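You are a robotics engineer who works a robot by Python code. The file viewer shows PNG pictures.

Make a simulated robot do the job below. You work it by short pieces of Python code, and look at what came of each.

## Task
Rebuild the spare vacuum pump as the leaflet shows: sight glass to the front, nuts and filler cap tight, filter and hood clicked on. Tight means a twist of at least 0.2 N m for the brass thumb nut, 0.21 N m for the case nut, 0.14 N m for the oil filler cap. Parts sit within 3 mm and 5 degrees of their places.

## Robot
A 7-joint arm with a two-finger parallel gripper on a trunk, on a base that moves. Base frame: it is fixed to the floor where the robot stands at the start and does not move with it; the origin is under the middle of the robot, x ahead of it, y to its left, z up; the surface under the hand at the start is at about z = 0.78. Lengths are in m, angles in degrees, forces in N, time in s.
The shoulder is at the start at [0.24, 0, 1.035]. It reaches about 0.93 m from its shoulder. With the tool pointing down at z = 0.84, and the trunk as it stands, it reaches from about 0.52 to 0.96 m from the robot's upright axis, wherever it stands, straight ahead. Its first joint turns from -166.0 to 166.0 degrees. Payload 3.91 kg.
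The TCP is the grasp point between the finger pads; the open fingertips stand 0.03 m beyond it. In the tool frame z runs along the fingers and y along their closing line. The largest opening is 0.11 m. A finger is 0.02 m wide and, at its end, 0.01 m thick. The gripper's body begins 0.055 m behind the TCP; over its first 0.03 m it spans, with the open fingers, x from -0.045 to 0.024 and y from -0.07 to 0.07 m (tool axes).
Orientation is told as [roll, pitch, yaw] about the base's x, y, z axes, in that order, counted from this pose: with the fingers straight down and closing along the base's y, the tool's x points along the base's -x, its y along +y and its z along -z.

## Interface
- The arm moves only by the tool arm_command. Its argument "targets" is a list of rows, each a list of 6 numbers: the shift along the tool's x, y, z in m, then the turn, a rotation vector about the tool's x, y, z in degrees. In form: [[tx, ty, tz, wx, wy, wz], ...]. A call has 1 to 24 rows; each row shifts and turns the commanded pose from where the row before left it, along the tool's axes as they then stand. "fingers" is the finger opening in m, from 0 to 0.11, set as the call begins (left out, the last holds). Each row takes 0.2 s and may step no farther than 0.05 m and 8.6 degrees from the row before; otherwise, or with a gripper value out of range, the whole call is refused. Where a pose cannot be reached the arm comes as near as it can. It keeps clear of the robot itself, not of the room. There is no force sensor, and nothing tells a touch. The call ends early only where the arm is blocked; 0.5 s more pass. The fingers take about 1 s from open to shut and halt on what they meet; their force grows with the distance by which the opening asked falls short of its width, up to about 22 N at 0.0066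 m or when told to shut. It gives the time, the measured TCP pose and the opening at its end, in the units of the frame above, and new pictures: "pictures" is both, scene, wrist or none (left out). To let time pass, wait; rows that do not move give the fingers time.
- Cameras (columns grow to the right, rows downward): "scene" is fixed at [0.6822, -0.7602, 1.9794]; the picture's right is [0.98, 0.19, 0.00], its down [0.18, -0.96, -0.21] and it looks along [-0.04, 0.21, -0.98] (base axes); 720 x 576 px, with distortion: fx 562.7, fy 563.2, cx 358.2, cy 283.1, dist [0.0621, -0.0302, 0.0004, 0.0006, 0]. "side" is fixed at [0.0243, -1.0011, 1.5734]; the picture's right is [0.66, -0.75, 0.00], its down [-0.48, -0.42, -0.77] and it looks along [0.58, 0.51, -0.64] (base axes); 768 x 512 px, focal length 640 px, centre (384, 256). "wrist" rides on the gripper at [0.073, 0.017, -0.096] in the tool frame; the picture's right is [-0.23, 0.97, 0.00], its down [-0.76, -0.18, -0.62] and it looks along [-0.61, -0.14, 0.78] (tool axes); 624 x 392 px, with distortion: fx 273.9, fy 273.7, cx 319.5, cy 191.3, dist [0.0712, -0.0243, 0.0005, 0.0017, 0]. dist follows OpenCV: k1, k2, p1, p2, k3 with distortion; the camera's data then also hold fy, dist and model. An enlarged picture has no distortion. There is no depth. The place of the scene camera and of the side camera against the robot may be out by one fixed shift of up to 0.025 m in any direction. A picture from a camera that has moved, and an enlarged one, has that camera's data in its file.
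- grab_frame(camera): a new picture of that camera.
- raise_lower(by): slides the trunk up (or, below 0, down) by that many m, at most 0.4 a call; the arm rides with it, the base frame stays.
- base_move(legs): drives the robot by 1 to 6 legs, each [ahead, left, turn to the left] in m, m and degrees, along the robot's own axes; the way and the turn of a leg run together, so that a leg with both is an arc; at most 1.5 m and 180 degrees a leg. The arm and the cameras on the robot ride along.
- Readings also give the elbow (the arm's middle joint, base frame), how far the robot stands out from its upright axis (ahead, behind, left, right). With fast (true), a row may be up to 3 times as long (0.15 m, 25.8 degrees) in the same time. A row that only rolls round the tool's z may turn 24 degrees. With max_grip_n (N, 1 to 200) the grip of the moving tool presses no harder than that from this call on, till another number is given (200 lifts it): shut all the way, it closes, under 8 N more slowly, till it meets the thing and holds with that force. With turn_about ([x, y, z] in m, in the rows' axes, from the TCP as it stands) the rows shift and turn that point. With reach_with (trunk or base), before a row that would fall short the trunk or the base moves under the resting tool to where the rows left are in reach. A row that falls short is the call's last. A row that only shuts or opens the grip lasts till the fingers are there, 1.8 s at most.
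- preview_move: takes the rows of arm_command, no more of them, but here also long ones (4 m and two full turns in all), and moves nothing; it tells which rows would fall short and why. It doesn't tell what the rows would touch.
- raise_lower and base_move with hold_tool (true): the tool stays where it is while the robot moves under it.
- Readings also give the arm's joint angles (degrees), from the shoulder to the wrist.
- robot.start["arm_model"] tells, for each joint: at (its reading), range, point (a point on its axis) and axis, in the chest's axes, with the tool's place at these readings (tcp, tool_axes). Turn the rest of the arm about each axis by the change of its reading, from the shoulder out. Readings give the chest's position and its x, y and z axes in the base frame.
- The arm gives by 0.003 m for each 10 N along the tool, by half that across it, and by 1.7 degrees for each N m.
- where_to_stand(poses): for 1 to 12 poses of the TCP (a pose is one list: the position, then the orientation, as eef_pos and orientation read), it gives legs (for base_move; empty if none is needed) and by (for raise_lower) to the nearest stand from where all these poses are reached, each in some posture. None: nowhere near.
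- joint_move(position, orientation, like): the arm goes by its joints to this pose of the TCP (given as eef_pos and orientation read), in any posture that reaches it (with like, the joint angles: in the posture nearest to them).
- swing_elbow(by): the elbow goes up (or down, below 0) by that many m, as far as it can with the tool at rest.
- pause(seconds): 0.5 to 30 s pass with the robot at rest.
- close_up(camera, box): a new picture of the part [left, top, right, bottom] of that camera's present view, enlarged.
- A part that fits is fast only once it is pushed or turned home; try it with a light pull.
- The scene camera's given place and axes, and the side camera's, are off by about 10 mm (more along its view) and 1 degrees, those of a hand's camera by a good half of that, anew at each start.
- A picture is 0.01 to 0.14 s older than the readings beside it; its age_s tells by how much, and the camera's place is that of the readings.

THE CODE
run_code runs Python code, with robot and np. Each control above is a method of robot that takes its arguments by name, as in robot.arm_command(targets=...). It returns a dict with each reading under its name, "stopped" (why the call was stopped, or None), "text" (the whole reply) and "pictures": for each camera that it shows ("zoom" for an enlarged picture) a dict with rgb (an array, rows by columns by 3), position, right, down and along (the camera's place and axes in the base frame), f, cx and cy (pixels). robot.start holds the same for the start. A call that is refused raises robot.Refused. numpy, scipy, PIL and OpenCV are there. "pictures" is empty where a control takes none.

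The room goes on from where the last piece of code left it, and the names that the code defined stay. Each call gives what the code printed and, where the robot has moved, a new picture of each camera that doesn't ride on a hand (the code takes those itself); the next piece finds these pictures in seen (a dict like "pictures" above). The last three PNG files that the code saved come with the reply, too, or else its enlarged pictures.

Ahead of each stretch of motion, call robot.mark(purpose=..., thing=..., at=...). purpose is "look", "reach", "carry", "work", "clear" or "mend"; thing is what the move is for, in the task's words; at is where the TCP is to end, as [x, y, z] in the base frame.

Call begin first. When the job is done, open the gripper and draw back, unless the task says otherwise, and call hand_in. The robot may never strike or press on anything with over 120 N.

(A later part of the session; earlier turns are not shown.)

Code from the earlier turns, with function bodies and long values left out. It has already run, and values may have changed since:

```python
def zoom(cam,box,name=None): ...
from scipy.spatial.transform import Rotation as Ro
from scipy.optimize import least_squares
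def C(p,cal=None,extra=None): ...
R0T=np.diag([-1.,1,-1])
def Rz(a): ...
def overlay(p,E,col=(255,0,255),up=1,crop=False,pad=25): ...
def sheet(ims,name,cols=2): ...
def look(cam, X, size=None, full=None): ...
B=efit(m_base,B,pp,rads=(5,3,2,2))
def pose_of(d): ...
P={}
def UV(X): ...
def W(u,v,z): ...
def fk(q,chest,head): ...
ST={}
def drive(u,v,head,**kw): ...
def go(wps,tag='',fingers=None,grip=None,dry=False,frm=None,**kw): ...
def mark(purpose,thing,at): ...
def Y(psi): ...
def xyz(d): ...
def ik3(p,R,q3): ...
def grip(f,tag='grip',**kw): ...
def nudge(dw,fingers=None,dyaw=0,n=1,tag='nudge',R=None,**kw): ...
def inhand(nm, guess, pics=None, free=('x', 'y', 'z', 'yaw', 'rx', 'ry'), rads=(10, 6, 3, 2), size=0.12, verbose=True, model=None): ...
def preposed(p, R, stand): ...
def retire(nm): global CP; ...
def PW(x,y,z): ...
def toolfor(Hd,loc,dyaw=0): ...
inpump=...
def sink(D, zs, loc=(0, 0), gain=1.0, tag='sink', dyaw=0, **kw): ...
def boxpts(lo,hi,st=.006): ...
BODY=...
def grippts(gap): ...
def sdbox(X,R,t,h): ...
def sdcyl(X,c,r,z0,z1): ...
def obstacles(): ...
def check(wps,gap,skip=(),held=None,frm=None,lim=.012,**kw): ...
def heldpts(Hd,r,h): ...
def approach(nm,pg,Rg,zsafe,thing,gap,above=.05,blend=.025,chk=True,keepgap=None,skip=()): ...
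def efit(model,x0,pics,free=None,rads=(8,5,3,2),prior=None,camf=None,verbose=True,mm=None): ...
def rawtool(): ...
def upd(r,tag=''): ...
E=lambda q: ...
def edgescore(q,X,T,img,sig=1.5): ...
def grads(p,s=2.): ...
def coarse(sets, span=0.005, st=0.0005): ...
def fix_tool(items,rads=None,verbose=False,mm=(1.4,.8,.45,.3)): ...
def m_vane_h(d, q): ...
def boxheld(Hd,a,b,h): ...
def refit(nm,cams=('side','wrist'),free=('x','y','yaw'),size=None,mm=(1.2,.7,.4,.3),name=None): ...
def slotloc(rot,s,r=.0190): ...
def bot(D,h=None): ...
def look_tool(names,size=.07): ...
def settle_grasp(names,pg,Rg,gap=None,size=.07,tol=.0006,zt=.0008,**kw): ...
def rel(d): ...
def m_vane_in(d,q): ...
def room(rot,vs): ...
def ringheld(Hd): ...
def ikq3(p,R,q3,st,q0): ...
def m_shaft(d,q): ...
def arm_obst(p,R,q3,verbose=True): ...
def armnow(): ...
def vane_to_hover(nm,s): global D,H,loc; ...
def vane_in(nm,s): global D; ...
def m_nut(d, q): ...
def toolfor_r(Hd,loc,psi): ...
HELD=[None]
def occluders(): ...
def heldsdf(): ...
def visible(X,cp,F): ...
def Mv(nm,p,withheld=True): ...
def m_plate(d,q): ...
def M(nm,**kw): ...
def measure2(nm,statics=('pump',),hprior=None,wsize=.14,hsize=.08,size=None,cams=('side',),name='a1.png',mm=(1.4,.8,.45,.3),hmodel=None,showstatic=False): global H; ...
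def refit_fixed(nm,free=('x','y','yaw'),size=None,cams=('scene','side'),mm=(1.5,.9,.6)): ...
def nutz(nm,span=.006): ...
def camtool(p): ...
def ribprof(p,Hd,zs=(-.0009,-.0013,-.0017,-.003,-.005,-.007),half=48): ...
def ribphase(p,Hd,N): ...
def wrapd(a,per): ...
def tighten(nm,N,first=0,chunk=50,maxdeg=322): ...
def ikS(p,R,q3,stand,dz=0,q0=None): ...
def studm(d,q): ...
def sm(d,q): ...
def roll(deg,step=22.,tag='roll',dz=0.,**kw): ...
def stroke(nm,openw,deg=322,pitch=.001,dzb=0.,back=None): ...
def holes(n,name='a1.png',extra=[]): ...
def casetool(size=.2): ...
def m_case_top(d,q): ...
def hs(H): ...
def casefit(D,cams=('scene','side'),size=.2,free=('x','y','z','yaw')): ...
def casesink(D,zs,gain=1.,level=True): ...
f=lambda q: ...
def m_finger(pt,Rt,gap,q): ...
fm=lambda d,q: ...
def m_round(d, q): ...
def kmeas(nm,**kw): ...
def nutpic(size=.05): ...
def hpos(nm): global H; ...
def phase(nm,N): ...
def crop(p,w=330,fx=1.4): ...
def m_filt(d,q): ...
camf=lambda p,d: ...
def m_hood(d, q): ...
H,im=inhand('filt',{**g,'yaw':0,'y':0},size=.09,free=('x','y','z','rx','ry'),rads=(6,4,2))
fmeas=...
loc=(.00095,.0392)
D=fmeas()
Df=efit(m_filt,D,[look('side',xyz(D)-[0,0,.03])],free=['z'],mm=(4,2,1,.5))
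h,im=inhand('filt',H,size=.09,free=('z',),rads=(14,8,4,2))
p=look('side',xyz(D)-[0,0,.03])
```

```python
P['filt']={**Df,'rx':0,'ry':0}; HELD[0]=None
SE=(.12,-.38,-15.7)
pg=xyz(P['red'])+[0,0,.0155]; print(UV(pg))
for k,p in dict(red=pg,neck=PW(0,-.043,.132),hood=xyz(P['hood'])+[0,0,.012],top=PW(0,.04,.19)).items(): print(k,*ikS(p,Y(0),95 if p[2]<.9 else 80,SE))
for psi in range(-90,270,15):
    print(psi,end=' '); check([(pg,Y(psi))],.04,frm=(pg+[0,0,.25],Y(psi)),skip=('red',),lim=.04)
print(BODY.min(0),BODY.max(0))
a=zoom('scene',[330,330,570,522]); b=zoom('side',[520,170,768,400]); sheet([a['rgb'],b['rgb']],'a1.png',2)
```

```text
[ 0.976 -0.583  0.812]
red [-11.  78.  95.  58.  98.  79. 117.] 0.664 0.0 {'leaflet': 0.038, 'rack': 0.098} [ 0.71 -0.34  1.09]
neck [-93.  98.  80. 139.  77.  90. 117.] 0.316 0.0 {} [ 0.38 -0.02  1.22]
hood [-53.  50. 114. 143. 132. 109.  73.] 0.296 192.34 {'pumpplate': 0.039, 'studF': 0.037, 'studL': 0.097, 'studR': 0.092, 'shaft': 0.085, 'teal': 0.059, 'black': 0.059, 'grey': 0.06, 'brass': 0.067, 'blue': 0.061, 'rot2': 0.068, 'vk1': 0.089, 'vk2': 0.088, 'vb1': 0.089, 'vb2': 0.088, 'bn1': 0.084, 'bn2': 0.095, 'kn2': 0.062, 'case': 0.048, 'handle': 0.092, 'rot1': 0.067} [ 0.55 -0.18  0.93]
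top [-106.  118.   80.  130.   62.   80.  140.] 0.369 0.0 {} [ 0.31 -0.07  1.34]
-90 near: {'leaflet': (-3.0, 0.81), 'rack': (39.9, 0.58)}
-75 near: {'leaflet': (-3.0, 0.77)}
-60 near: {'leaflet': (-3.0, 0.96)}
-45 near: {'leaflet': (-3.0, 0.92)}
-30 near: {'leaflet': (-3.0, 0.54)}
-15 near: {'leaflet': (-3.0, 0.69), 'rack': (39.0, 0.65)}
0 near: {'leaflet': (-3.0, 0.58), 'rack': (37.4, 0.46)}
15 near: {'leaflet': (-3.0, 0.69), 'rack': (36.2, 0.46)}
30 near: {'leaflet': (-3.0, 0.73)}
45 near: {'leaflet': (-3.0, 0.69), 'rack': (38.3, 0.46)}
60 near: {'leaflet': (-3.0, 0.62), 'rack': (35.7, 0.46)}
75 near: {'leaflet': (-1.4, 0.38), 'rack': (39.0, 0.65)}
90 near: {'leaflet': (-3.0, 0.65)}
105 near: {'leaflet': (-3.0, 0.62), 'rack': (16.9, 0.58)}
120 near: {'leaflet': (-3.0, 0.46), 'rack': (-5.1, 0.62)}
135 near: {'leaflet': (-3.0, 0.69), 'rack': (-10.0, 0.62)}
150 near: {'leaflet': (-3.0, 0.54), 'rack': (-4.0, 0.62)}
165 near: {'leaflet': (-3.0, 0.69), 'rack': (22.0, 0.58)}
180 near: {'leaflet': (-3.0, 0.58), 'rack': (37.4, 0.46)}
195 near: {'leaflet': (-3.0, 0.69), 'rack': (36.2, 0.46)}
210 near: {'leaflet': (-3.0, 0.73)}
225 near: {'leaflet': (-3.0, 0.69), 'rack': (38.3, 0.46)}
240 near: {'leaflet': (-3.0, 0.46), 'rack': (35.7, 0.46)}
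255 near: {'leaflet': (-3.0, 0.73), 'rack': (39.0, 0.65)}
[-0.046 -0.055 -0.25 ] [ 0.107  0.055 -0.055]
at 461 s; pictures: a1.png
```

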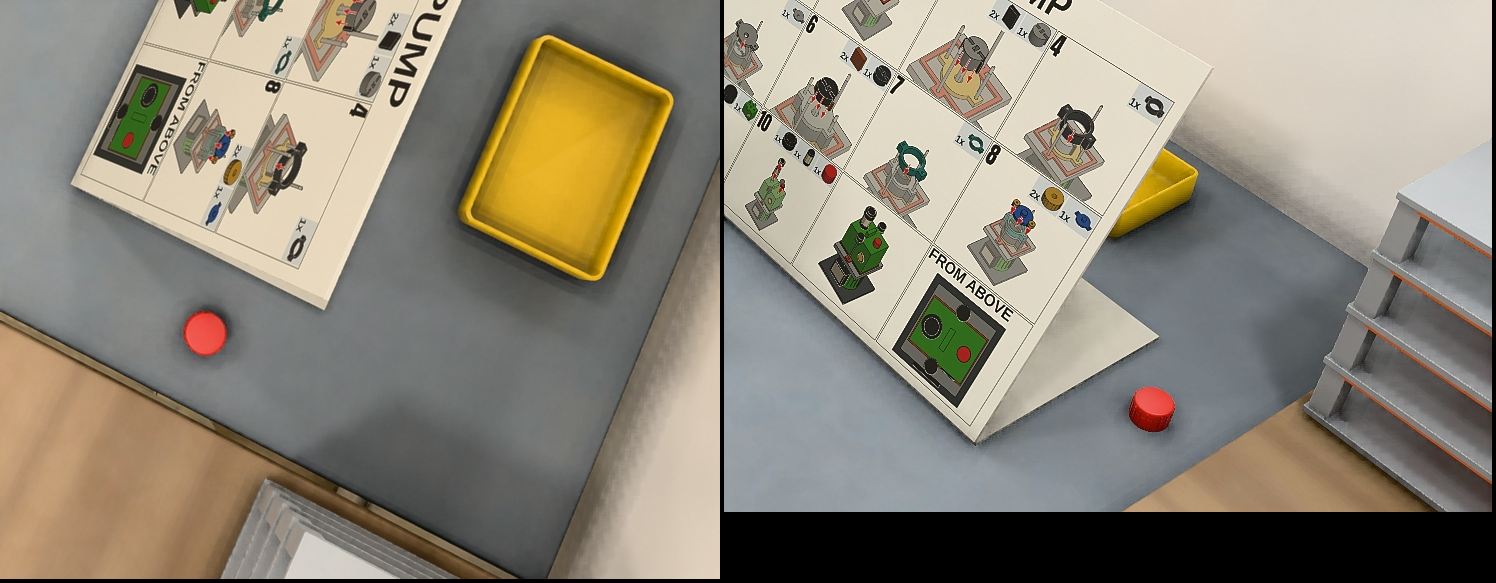

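```python
def ray(p,uv):
    q=C(p); d=q['along']+q['right']*(uv[0]-q['cx'])/q['f']+q['down']*(uv[1]-q['cy'])/q['f']; return q['position'],d/np.linalg.norm(d)
def tri2(*obs):
    A=np.zeros((3,3)); y=np.zeros(3)
    for p,uv in obs:
        o,d=ray(p,uv); M_=np.eye(3)-np.outer(d,d); A+=M_; y+=M_@o
    X=np.linalg.solve(A,y); return X,[round(float(np.linalg.norm(np.cross(X-ray(p,uv)[0],ray(p,uv)[1])))*1000,1) for p,uv in obs]
for nm,oa,ob in (('top',(325,308),(489,70)),('bottom',(72,186),(252,443)),('rack top',(283,548),(674,196))):
    X,e=tri2((a,oa),(b,ob)); print(nm,UV(X),e)
def tilted(psi,t):   # lean the hand's back toward its camera side by t degrees about the closing line
    return Rz(psi)@Ro.from_euler('y',-t,degrees=True).as_matrix()@R0T
O=obstacles()
def armclear(p,R,q3,stand):
    h=stand[2]; ch=W(stand[0],stand[1],1.165)+Rz(h)@[.142,0,0]
    def f(q):
        a_,b_,pts=fk(q,ch,h); return np.r_[(a_-p)*1000,Ro.from_matrix(b_@R.T).as_rotvec()*300,q[2]-q3]
    r=least_squares(f,np.array([-10,85,100,60,90,80,50.])); pts=fk(r.x,ch,h)[2]; X=pts[3]+(pts[5]-pts[3])*np.linspace(0,1,30)[:,None]
    return r.x.round(0),round(float(np.linalg.norm(pts[5]-pts[1])),3),{k:(round(float(O[k](X).min()-.045)*1000),round(float(O[k](pts[5][None])[0]-.07)*1000)) for k in ('leaflet','rack','filt')},UV(pts[5])
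SE=(.11,-.40,-15.7)
for t in (10,15,20):
    for psi in (45,60,74):
        Rg=tilted(psi,t); pg=xyz(P['red'])+[0,0,-.008]-Rg[:,2]*.021
        print(t,psi,*armclear(pg,Rg,100,SE),end=' '); check([(pg,Rg)],.04,frm=(pg-Rg[:,2]*.2,Rg),skip=('red',),lim=.04)
```

```text
top [ 1.003 -0.536  1.043] [1.9, 1.9]
bottom [ 0.852 -0.536  0.783] [0.0, 0.0]
rack top [ 1.039 -0.657  1.007] [3.7, 3.7]
10 45 [-10.  80. 100.  59. 103.  80.  67.] 0.661 {'leaflet': (26, 12), 'rack': (52, 27), 'filt': (138, 443)} [ 0.957 -0.617  1.011] near: {'leaflet': (13.3, 0.95), 'rack': (38.3, 0.9)}
10 60 [ -8.  80. 100.  55. 101.  82.  55.] 0.671 {'leaflet': (25, 14), 'rack': (42, 17), 'filt': (150, 452)} [ 0.967 -0.621  1.011] near: {'leaflet': (18.5, 0.86), 'rack': (29.9, 0.81)}
10 74 [ -6.  80. 100.  51.  98.  83.  43.] 0.68 {'leaflet': (23, 14), 'rack': (32, 7), 'filt': (162, 458)} [ 0.976 -0.622  1.011] near: {'leaflet': (23.3, 0.86), 'rack': (17.0, 0.29)}
15 45 [ -9.  80. 100.  60. 108.  82.  64.] 0.659 {'leaflet': (41, 29), 'rack': (57, 32), 'filt': (145, 452)} [ 0.948 -0.634  1.007] near: {'leaflet': (21.9, 0.9), 'rack': (38.3, 0.57)}
15 60 [ -6.  80. 100.  54. 105.  85.  53.] 0.674 {'leaflet': (40, 32), 'rack': (42, 17), 'filt': (163, 464)} [ 0.962 -0.64   1.007] near: {'leaflet': (28.5, 0.95), 'rack': (29.9, 0.67)}
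15 74 [ -3.  80. 100.  47. 101.  87.  43.] 0.688 {'leaflet': (37, 33), 'rack': (28, 3), 'filt': (181, 474)} [ 0.976 -0.641  1.007] near: {'leaflet': (33.2, 0.95), 'rack': (16.9, 0.67)}
20 45 [ -8.  79. 100.  60. 113.  85.  62.] 0.659 {'leaflet': (55, 46), 'rack': (65, 40), 'filt': (152, 461)} [ 0.939 -0.65   1.001] near: {'leaflet': (27.6, 0.9), 'rack': (38.3, 0.9)}
20 60 [ -3.  79. 100.  52. 109.  88.  52.] 0.678 {'leaflet': (53, 51), 'rack': (46, 21), 'filt': (177, 477)} [ 0.957 -0.658  1.001] near: {'leaflet': (36.6, 0.9), 'rack': (29.9, 0.9)}
20 74 [  1.  79. 100.  43. 104.  90.  44.] 0.696 {'leaflet': (50, 52), 'rack': (27, 2), 'filt': (201, 489)} [ 0.976 -0.66   1.001] near: {'rack': (16.9, 0.38)}
at 461 s; pictures: none, as the robot has not moved
```

```python
Rg=tilted(45,15); cc=xyz(P['red'])-[0,0,.006]; pg=cc-Rg[:,2]*.024
pa,Ra=preposed(pg-Rg[:,2]*.28,Rg,SE); print(UV(pa)); p0=ST['p'].copy()
wp=[(np.array([p0[0],p0[1],1.135]),ST['R'],.03),(pa+[0,0,.01],Ra)]
m=check(wp,.046,lim=.03); go(wp,dry=True)
if m>3:
    mark('clear','filter',ST['p']); upd(robot.arm_command(targets=[[0]*6],fingers=.046,max_grip_n=200),'release')
    p0=ST['p'].copy(); wp[0]=(np.array([p0[0],p0[1],1.135]),ST['R'],.03)
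    mark('reach','oil filler cap',pg); go(wp,'to red'); armnow(); drive(*SE); armnow()
    check([(pg,Rg)],.04,skip=('red',),lim=.04); go([(pg,Rg)],dry=True)
```

```text
[ 0.9   -0.456  1.084]
near: {'filt': (3.5, 0.0), 'case': (29.7, 0.0), 'handle': (25.9, 0.0)}
12 rows: every row is in reach
t=461.8 p=[0.5753, -0.3533, 1.0562] uv=[ 0.649 -0.184  1.056] o=[0.1, 0.1, 48.1] gap=0.0459 q=[-72.8, 101.4, 78.1, 133.5, 73.5, 90.6, 54.4] elbow=[0.45  0.117 1.246] stop=None
12 rows
t=464.6 p=[0.7405, -0.6834, 1.0913] uv=[ 0.898 -0.458  1.091] o=[0.4, -15.0, 45.1] gap=0.0459 q=[-4.7, 108.1, 98.5, 64.9, 83.0, 97.9, 61.3] elbow=[ 0.658 -0.214  1.276] stop=None
arm axis now near: {}
t=467.0 p=[0.7227, -0.8837, 1.0925] uv=[ 0.935 -0.655  1.092] o=[0.2, -15.0, 45.0] gap=0.0459 q=[-4.8, 108.1, 98.5, 65.2, 83.1, 97.7, 61.2] elbow=[ 0.698 -0.409  1.278] stop=None
base [ 0.11 -0.4   0.  ] -16.0 chest [0.1317, -0.4553, 1.1702] [-0.685, -0.002] [0.878, 0.34, 0.34, 0.355]
arm axis now near: {}
near: {'leaflet': (21.5, 0.97), 'rack': (38.3, 0.97)}
8 rows: every row is in reach
at 467 s; pictures: scene, side
```

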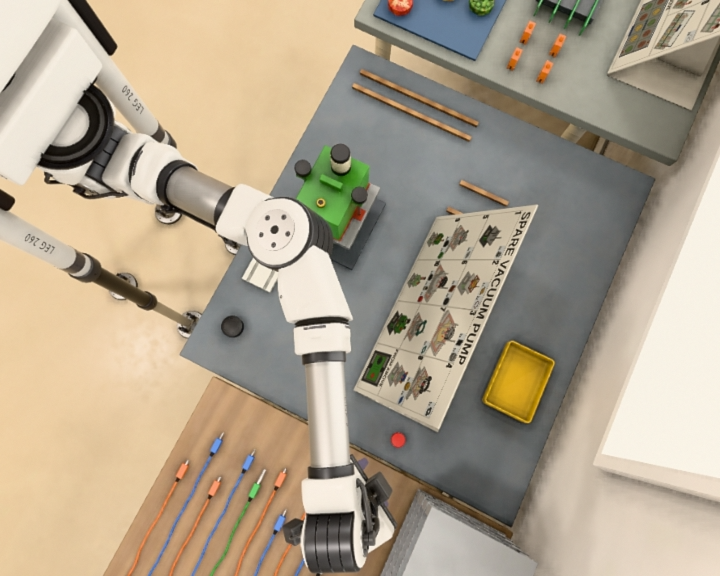

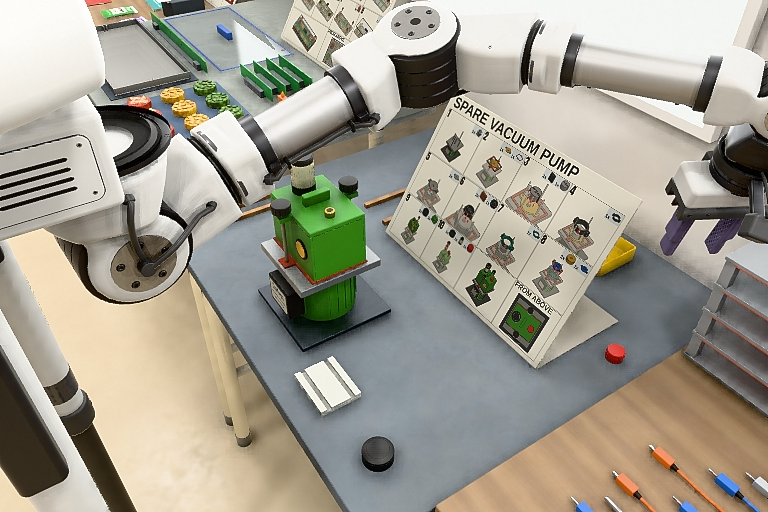

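```python
go([(pg-Rg[:,2]*.055,Rg)],'to red',fingers=.04,v=.18); armnow()
ims=look_tool(['red'],.06); print('error in tool axes',(ST['R'].T@(pg-ST['p'])*1000).round(1))
a=zoom('scene',[270,350,510,542]); sheet(ims+[a['rgb']],'a1.png',2)
```

```text
8 rows
t=469.0 p=[0.7679, -0.8406, 0.8701] uv=[ 0.967 -0.601  0.87 ] o=[0.2, -15.0, 44.8] gap=0.04 q=[-8.1, 91.2, 109.2, 64.1, 93.9, 80.3, 61.8] elbow=[ 0.713 -0.384  1.168] stop=None
arm axis now near: {}
fit [(51, 54, 0.23)] {'cx': -0.00063, 'cy': -0.00113, 'cz': -5e-05, 'rz_': -0.04}
tool [ 0.7688 -0.8409  0.8707] rpy [  0.19 -15.01  44.84] minus reading [ 0.1 -0.8  0.2]
error in tool axes [ 0.8  1.3 58.6]
at 469 s; pictures: scene, side, a1.png
```

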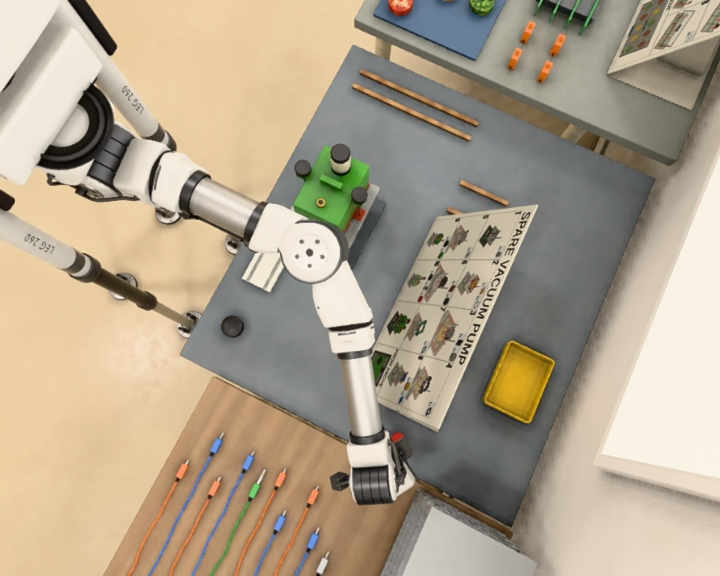

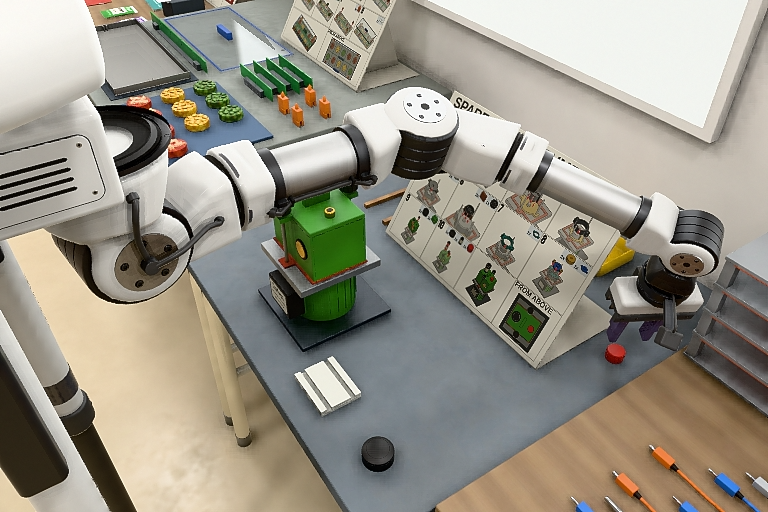

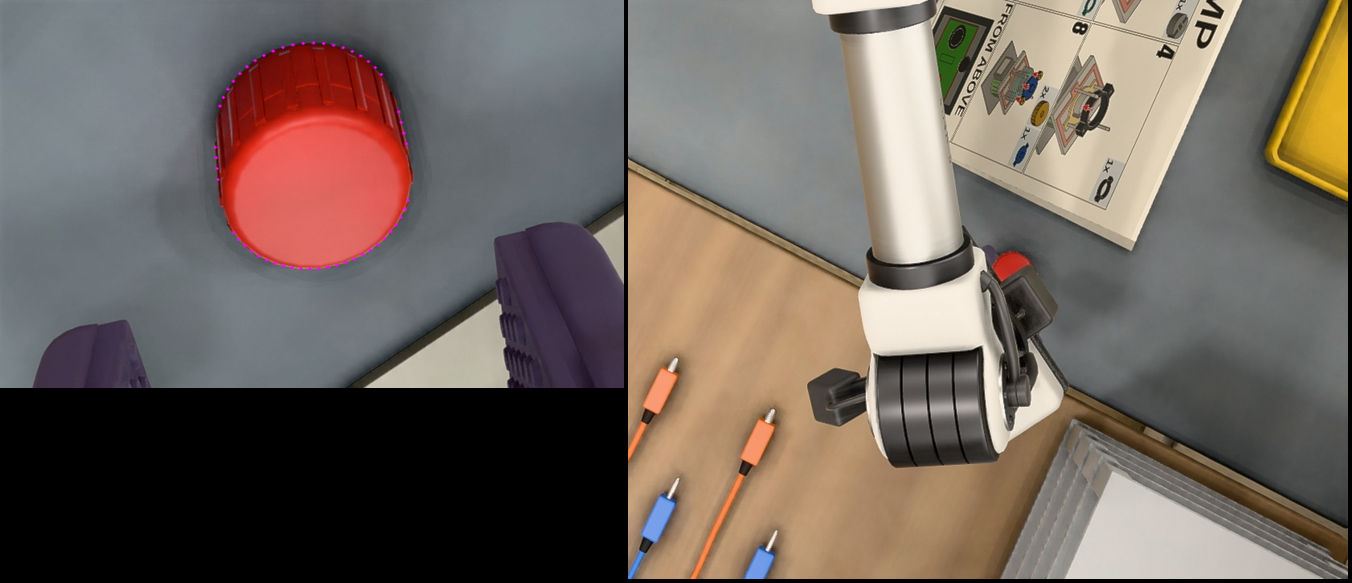

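```python
ims=settle_grasp(['red'],pg,Rg,size=.055,tol=.0009,zt=.0012); g=rel(P['red']); hs(g); armnow()
grip(0.0); HELD[0]='red'
H,im=inhand('red',{**g,'y':0,'yaw':0,'rx':0,'ry':g['ry']} if False else g,size=.05,free=('x','y','z'),rads=(10,6,3,2)); hs(H); print(pose_of(H)[0][:,2]); sheet(ims+im,'a1.png',2)
```

```text
5 rows
t=470.4 p=[0.7755, -0.8286, 0.8124] uv=[ 0.971 -0.588  0.812] o=[0.1, -15.0, 44.8] gap=0.04 q=[-7.5, 86.2, 111.8, 60.0, 96.4, 75.7, 63.2] elbow=[ 0.708 -0.387  1.131] stop=None
fit [(47, 54, 0.32)] {'cx': 0.00081, 'cy': -0.00227, 'cz': 0.00033, 'rz_': -0.04}
tool [ 0.7773 -0.8291  0.8127] rpy [  0.16 -14.96  44.83] minus reading [ 1.4 -1.4  0.3]
error in tool axes [-0.24 -0.9  -1.15]
{'x': 1.81, 'y': -0.93, 'z': -17.05, 'yaw': -45.84, 'rx': 0.11, 'ry': 14.96}
arm axis now near: {'leaflet': 0.091}
t=471.6 p=[0.7763, -0.8292, 0.8132] uv=[ 0.972 -0.588  0.813] o=[0.1, -15.1, 44.8] gap=0.027 q=[-7.5, 86.3, 111.8, 60.1, 96.4, 75.7, 63.2] elbow=[ 0.711 -0.389  1.134] stop=None
fit [(46, 54, 0.36)] {'x': 0.00177, 'y': -9e-05, 'z': -0.01733}
{'x': 1.77, 'y': -0.09, 'z': -17.33, 'yaw': -45.84, 'rx': 0.11, 'ry': 14.96}
[ 0.2581 -0.0019  0.9661]
at 472 s; pictures: scene, side, a1.png
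```

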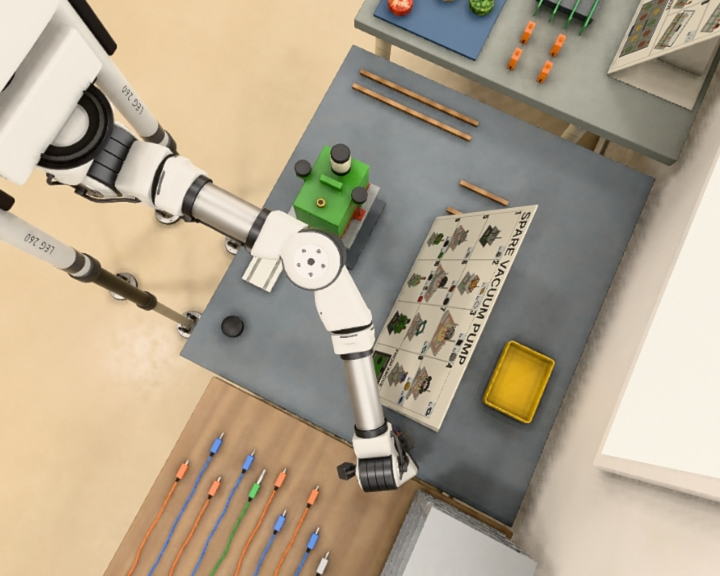

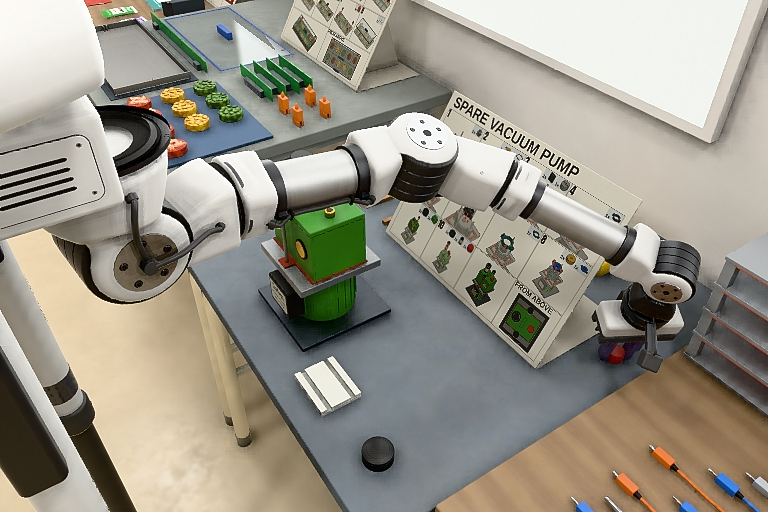

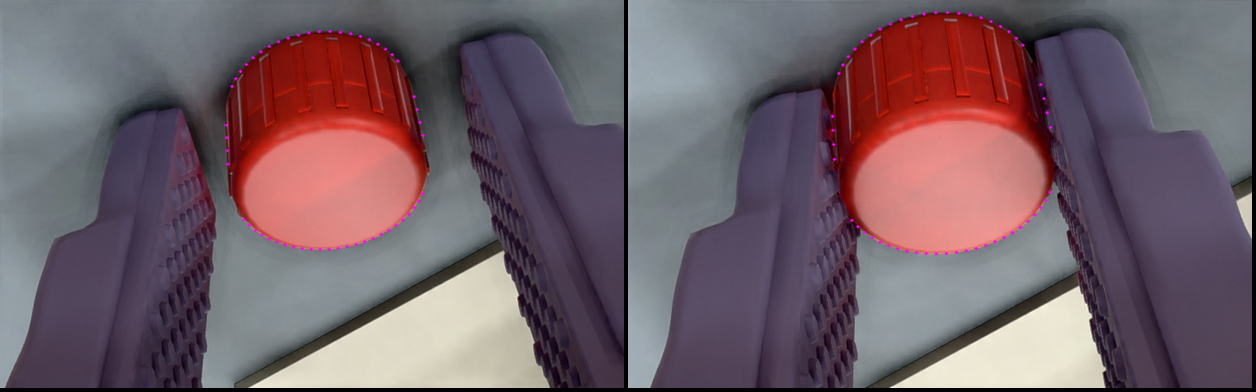

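```python
H['yaw']=0.
loc=(.0006,-.0428); psi=228
pt,Rt=toolfor(H,(*loc,.1305),psi-B['yaw']); p0=ST['p'].copy(); print(ik3(pt,Rt,80)[0].round(0))
w1=p0-ST['R'][:,2]*.24; w2=pt+[0,0,.045]
wp=[(w1,None,.08),((w1+w2)/2+[0,0,.025],tilted(135,15),.1),(w2,Rt,.025),(pt,None)]
m=check(wp,.027,held=heldpts(H,.0145,.018),lim=.03,skip=('red',)); go(wp,dry=True,w=42)
pe,Re=toolfor(H,(*loc,.114),psi-B['yaw']); check([(pe,Re)],.038,frm=(pt,Rt),lim=.03,skip=('red',))
for ps in range(0,360,45): check([(PW(*loc,.130),Y(ps))],.037,frm=(PW(*loc,.135),Y(ps)),lim=.03,skip=('red',))
```

```text
[-94.  94.  80. 127. 246. -94.  81.]
near: {'leaflet': (21.4, 0.0), 'case': (11.1, 0.99), 'handle': (18.3, 0.99), 'held-case': (8.3, 0.99), 'held-handle': (21.7, 0.99)}
26 rows: every row is in reach
near: {'studR': (25.3, 0.5), 'bn1': (19.2, 0.5), 'kn2': (23.3, 0.5), 'filt': (22.7, 0.5), 'case': (2.8, 0.5), 'handle': (11.0, 0.5)}
near: {'studR': (23.1, 0.0), 'bn1': (18.6, 0.0), 'kn2': (28.1, 0.0), 'filt': (28.0, 0.0), 'case': (4.2, 0.0), 'handle': (6.0, 0.0)}
near: {'studR': (24.2, 0.0), 'bn1': (19.0, 0.0), 'kn2': (24.7, 0.0), 'case': (4.2, 0.0), 'handle': (13.4, 0.0)}
near: {'studR': (24.0, 0.0), 'bn1': (18.9, 0.0), 'kn1': (23.0, 0.0), 'case': (4.2, 0.0), 'handle': (19.0, 0.0)}
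near: {'studR': (23.0, 0.0), 'bn1': (18.6, 0.0), 'kn1': (23.3, 0.0), 'filt': (27.9, 0.0), 'case': (4.2, 0.0), 'handle': (6.4, 0.0)}
near: {'studR': (23.1, 0.0), 'bn1': (18.6, 0.0), 'kn2': (28.1, 0.0), 'filt': (28.0, 0.0), 'case': (4.2, 0.0), 'handle': (6.0, 0.0)}
near: {'studR': (24.2, 0.0), 'bn1': (19.0, 0.0), 'kn2': (24.7, 0.0), 'case': (4.2, 0.0), 'handle': (13.4, 0.0)}
near: {'studR': (24.0, 0.0), 'bn1': (18.9, 0.0), 'kn1': (23.0, 0.0), 'case': (4.2, 0.0), 'handle': (19.0, 0.0)}
near: {'studR': (23.0, 0.0), 'bn1': (18.6, 0.0), 'kn1': (23.3, 0.0), 'filt': (27.9, 0.0), 'case': (4.2, 0.0), 'handle': (6.4, 0.0)}
at 472 s; pictures: scene, side
```

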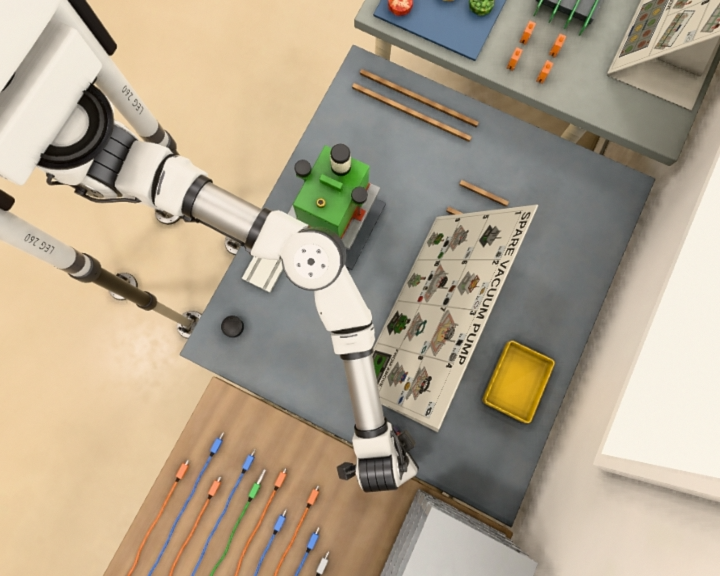

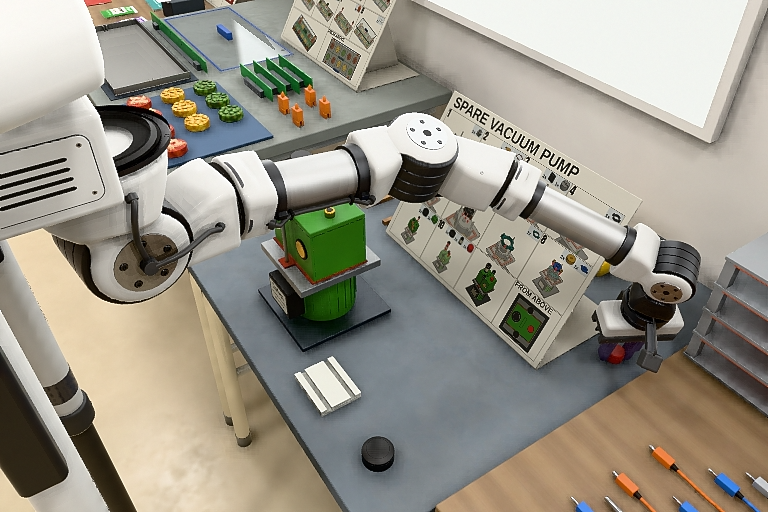

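```python
wp=[(p0-ST['R'][:,2]*.10,ST['R'],.02),(w1,tilted(70,15),.08),((w1+w2)/2+[0,0,.025],tilted(145,15),.1),(w2,Rt,.025),(pt,None)]
m=check(wp,.027,held=heldpts(H,.0145,.018),lim=.03,skip=('red',))
if m>5:
    retire('red'); P['red']={**P['red'],'x':0.,'y':2.,'z':0.}
    mark('carry','oil filler cap',pe); r=go(wp,'carry red',w=42,vend=.05,dend=.01); armnow()
    def rmeas(cams=('side','scene'),**kw):
        return measure2('red',statics=('case',),hprior=dict(x=.0006,y=.0003,z=.001),hsize=.05,wsize=.2,cams=cams,mm=(2,1.2,.7,.4),**kw)
    if r: D=rmeas(showstatic=True)
```

```text
near: {'leaflet': (20.8, 0.0), 'case': (11.1, 0.99), 'handle': (18.3, 0.99), 'held-case': (8.3, 0.99), 'held-handle': (21.7, 0.99)}
28 rows
t=478.0 p=[0.5545, -0.4263, 1.0398] uv=[ 0.649 -0.26   1.04 ] o=[0.1, -14.9, -131.8] gap=0.027 q=[-96.3, 106.7, 86.4, 127.9, 59.6, 81.4, -93.0] elbow=[ 0.348 -0.055  1.271] stop=None
arm axis now near: {}
tool [ 0.556  -0.4268  1.04  ] rpy [   0.06  -14.83 -131.79] minus reading [ 2.1 -0.4  0.5]
fit [(27, 49, 0.69), (45, 49, 0.23), (48, 49, 0.18), (21, 21, 0.29)] {'cx': 0.00262, 'cy': -0.00013, 'cz': 0.00108, 'rz_': -0.08, 'x': 0.00161, 'y': -0.0001, 'z': -0.01747}
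held: mm [ -0.81 -42.89 127.08] dyaw 63.70 tilt -0.02 -0.21
at 478 s; pictures: scene, side, a1.png
```

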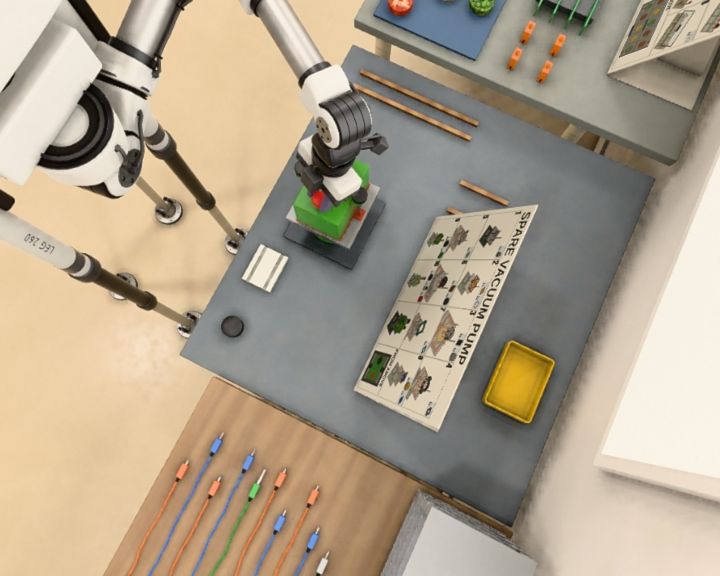

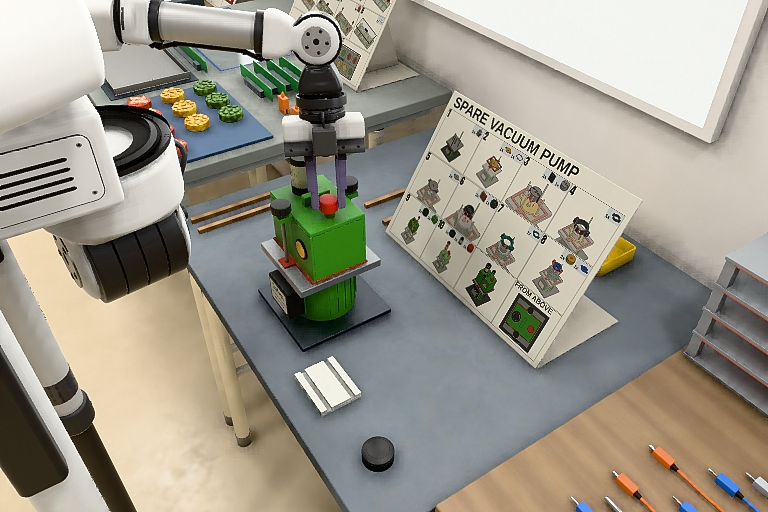

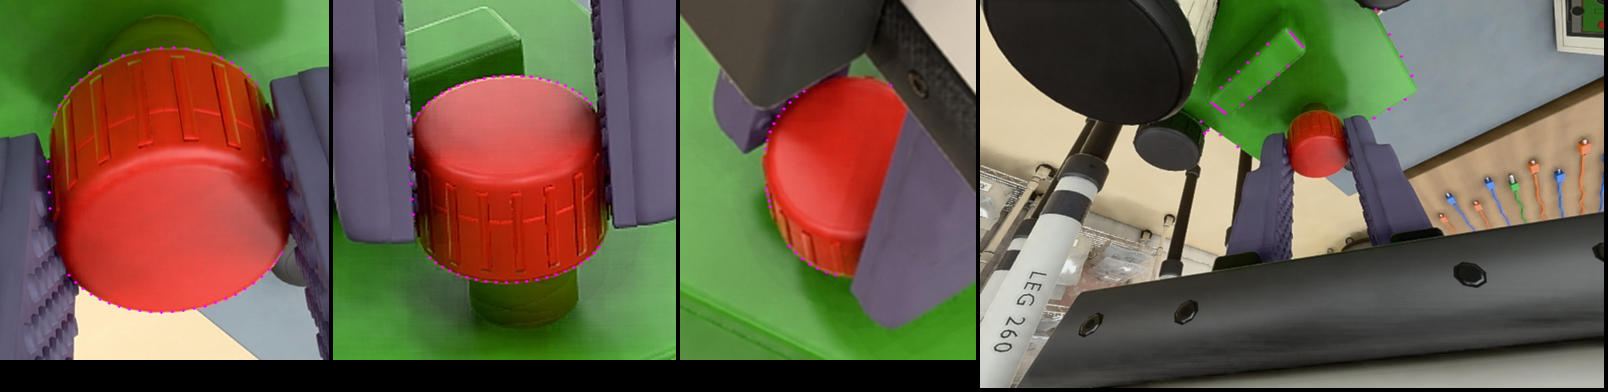

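```python
loc=(.0008,-.0428)
sink(D,[.1262,.125],loc=loc,gain=.75); D=rmeas()
```

```text
t=478.7 p=[0.5551, -0.4279, 1.0387] uv=[ 0.65  -0.262  1.039] o=[0.1, -14.8, -131.9] gap=0.027 q=[-96.0, 106.6, 86.7, 127.8, 59.8, 81.2, -93.1] elbow=[ 0.352 -0.06   1.274] stop=None
tool [ 0.5575 -0.4275  1.0394] rpy [   0.11  -14.78 -131.85] minus reading [ 2.1 -0.   0.6]
fit [(26, 56, 0.51), (47, 50, 0.25), (49, 49, 0.18), (20, 20, 0.44)] {'cx': 0.00161, 'cy': -0.00072, 'cz': 2e-05, 'rz_': -0.13, 'x': 0.00161, 'y': -8e-05, 'z': -0.01746}
held: mm [  0.71 -43.48 125.72] dyaw 63.68 tilt -0.02 -0.28
at 479 s; pictures: scene, side, a1.png
```

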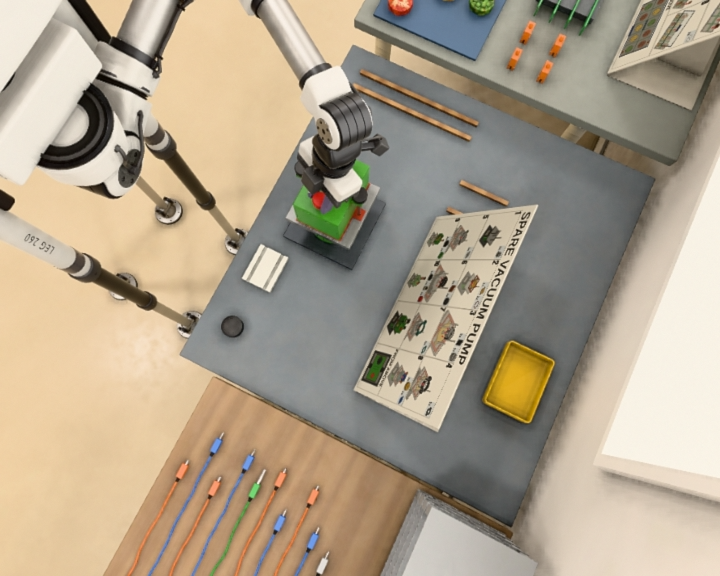

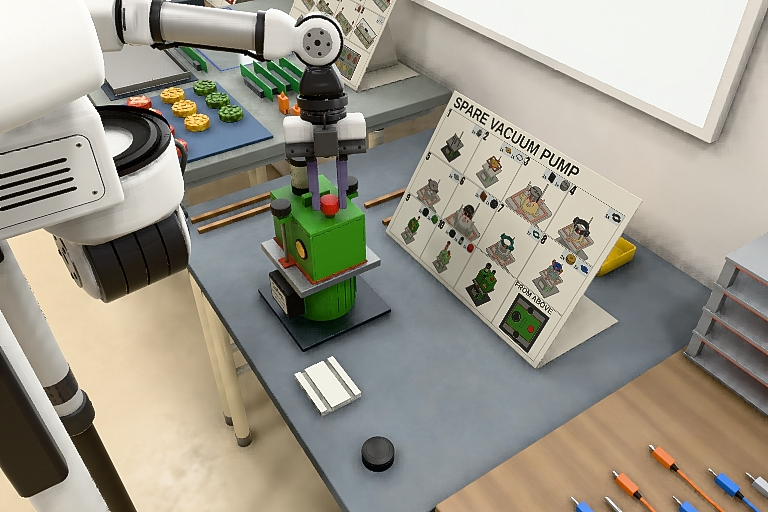

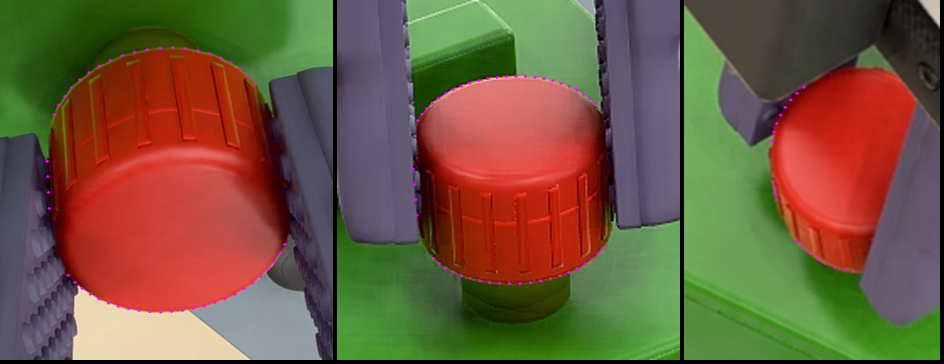

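```python
sink(D,[.1248,.123,.121,.119,.1172],loc=loc,gain=.8); D=rmeas(); hs(H)
```

```text
t=479.9 p=[0.5557, -0.4281, 1.0322] uv=[ 0.651 -0.262  1.032] o=[0.1, -15.0, -131.9] gap=0.027 q=[-95.8, 106.3, 87.6, 127.7, 60.4, 80.9, -92.9] elbow=[ 0.35  -0.055  1.275] stop=None
tool [ 0.5576 -0.4266  1.0342] rpy [   0.04  -14.94 -131.88] minus reading [2.3 1.  1.4]
fit [(25, 56, 0.56), (49, 50, 0.25), (49, 50, 0.41), (16, 18, 0.33)] {'cx': 0.00231, 'cy': 0.00038, 'cz': 0.0, 'rz_': -0.07, 'x': 0.00158, 'y': -6e-05, 'z': -0.01753}
held: mm [  0.41 -42.69 120.14] dyaw 63.64 tilt -0.09 -0.12
{'x': 1.58, 'y': -0.06, 'z': -17.53, 'yaw': 0.0, 'rx': 0.11, 'ry': 14.96}
at 480 s; pictures: scene, side, a1.png
```

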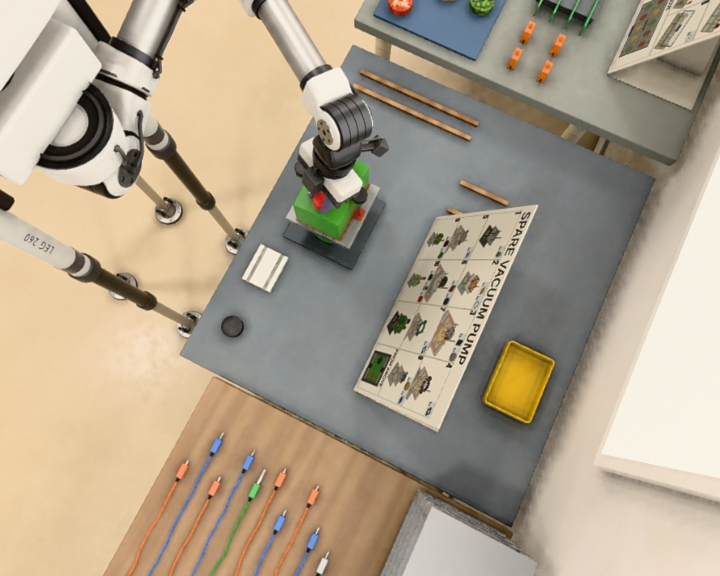

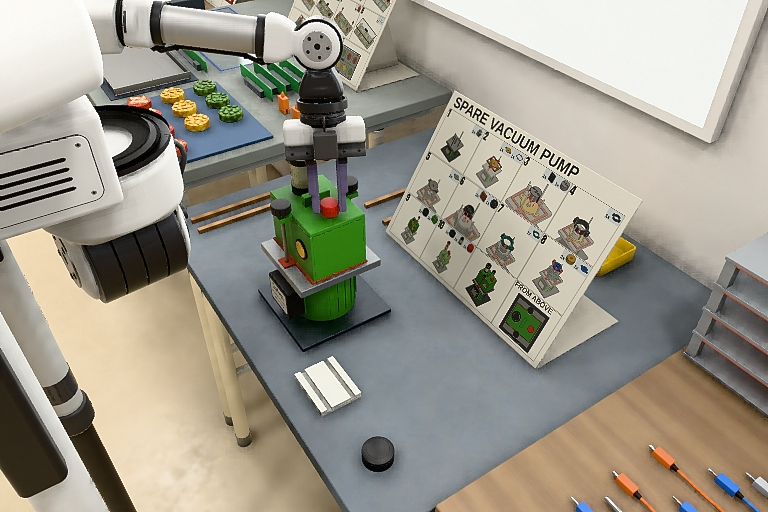

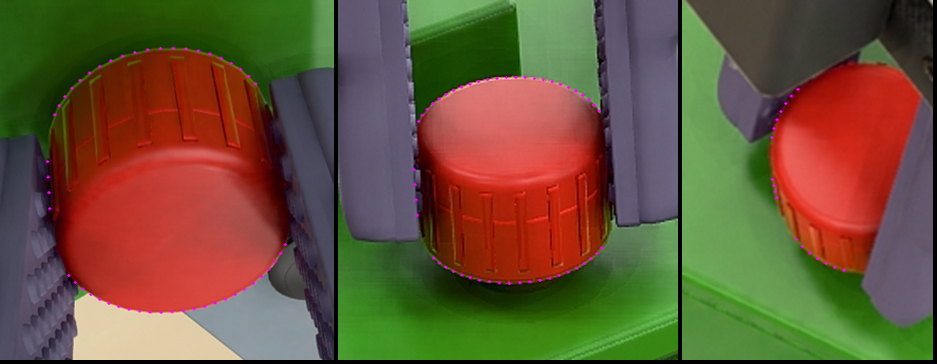

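```python
up=R0T@pose_of(H)[0][:,2]; ta=R0T@xyz(H); n=10
rows=[list(map(float,np.r_[up*.0008/n,-up*8.])) for i in range(n)]
pv=robot.preview_move(targets=rows)['text']; print(pv)
Rend=Rz(-80)@ST['R']; c_=xyz(D); check([(c_+Rz(-40)@(ST['p']-c_),Rz(-40)@ST['R']),(c_+Rz(-80)@(ST['p']-c_),Rend)],.027,lim=.03,skip=('red',))
mark('work','oil filler cap',ST['p'])
r=upd(robot.arm_command(targets=rows,turn_about=list(map(float,ta))),'turn'); D=rmeas(); hs(H)
```

```text
every row is in reach
near: {'studR': (26.3, 0.93), 'bn1': (23.5, 0.93), 'kn1': (28.7, 0.96), 'filt': (26.1, 0.22), 'case': (5.1, 0.33), 'handle': (10.3, 0.96)}
t=482.3 p=[0.5561, -0.4343, 1.033] uv=[ 0.653 -0.268  1.033] o=[-0.1, -14.9, 148.5] gap=0.027 q=[-84.1, 103.0, 86.0, 127.8, 70.3, 98.5, -28.2] elbow=[ 0.42  -0.056  1.254] stop=None
tool [ 0.5587 -0.4342  1.0325] rpy [ -0.13 -14.96 148.63] minus reading [ 2.6 -0.4 -0.1]
fit [(42, 68, 0.42), (48, 54, 0.27), (19, 20, 0.23)] {'cx': 0.00275, 'cy': -0.00077, 'cz': 0.00062, 'rz_': 0.11, 'x': 0.00157, 'y': -7e-05, 'z': -0.01747}
held: mm [  1.02 -42.24 119.39] dyaw -15.79 tilt 0.02 -0.01
{'x': 1.57, 'y': -0.07, 'z': -17.47, 'yaw': 0.0, 'rx': 0.11, 'ry': 14.96}
at 482 s; pictures: scene, side, a1.png
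```

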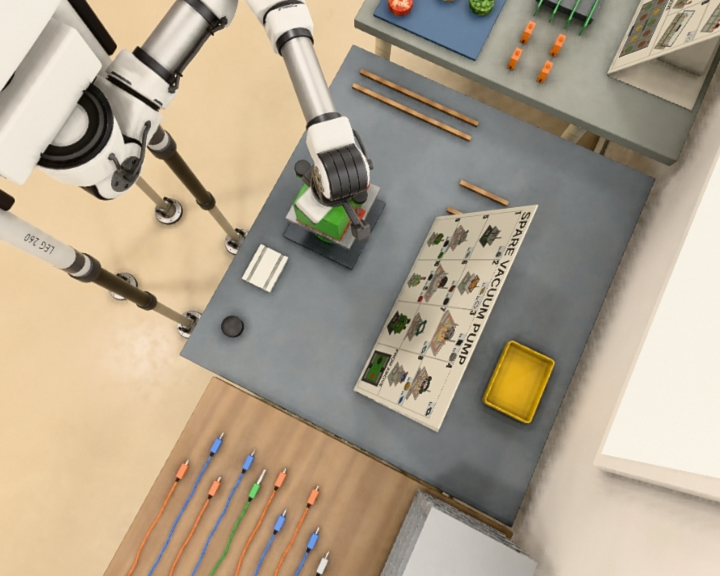

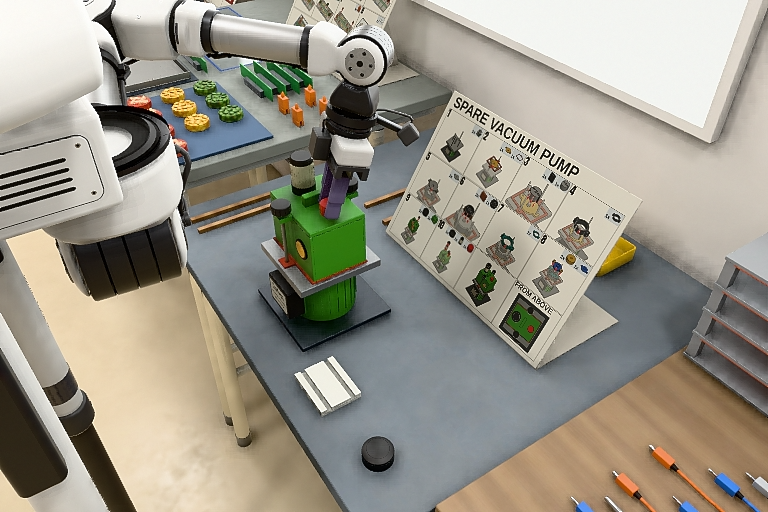

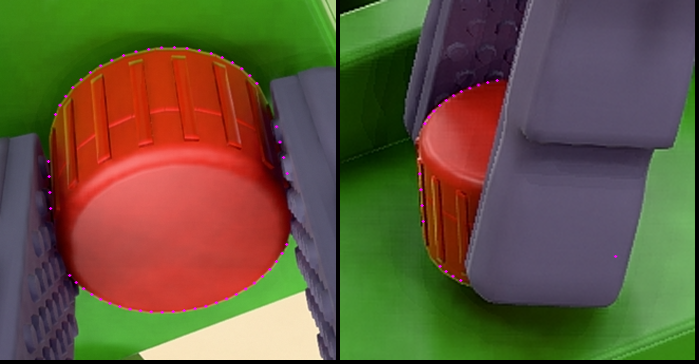

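```python
loc=(.0006,-.0426); X=PW(*loc,.1195); P['red']={**D,'x':X[0],'y':X[1],'z':X[2],'rx':0,'ry':0,'yaw':0}; HELD[0]=None
upd(robot.arm_command(targets=[[0]*6],fingers=.037),'open'); look_tool(['red'],.055); hs(rel(P['red']))
psi0=Ro.from_matrix(ST['R']@R0T).as_euler('xyz',degrees=True)[2]
wp=[(PW(*loc,.134),Y(psi0+15))]; check(wp,.037,lim=.02); go(wp,'straighten',w=40)
ims=look_tool(['red'],.055); hs(rel(P['red'])); sheet(ims,'a1.png',1)
```

```text
t=483.1 p=[0.5576, -0.435, 1.031] uv=[ 0.655 -0.268  1.031] o=[-0.5, -14.7, 148.2] gap=0.0367 q=[-84.0, 103.0, 86.1, 128.2, 70.9, 98.3, -28.1] elbow=[ 0.42  -0.058  1.252] stop=None
fit [(53, 54, 0.23)] {'cx': 0.00244, 'cy': -0.00119, 'cz': -0.00119, 'rz_': 0.06}
tool [ 0.5592 -0.4358  1.0307] rpy [ -0.54 -14.69 148.15] minus reading [ 2.  -1.  -0.7]
{'x': 3.69, 'y': -0.54, 'z': -15.78, 'yaw': -147.19, 'rx': 0.31, 'ry': 14.69}
near: {'red': (3.9, 0.25), 'case': (6.3, 0.0), 'handle': (6.2, 0.0)}
3 rows
t=484.2 p=[0.5507, -0.4311, 1.0321] uv=[ 0.647 -0.266  1.032] o=[0.2, -0.1, 163.4] gap=0.0367 q=[-94.6, 100.6, 81.7, 136.2, 76.6, 87.9, -41.2] elbow=[ 0.359 -0.047  1.241] stop=None
fit [(53, 54, 0.31)] {'cx': 0.00291, 'cy': 9e-05, 'cz': 0.00189, 'rz_': 0.01}
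tool [ 0.552  -0.4303  1.0322] rpy [  0.15   0.03 163.39] minus reading [2.  0.4 1.1]
{'x': -1.3, 'y': 0.46, 'z': -15.84, 'yaw': -163.39, 'rx': -0.15, 'ry': -0.03}
at 484 s; pictures: scene, side, a1.png
```

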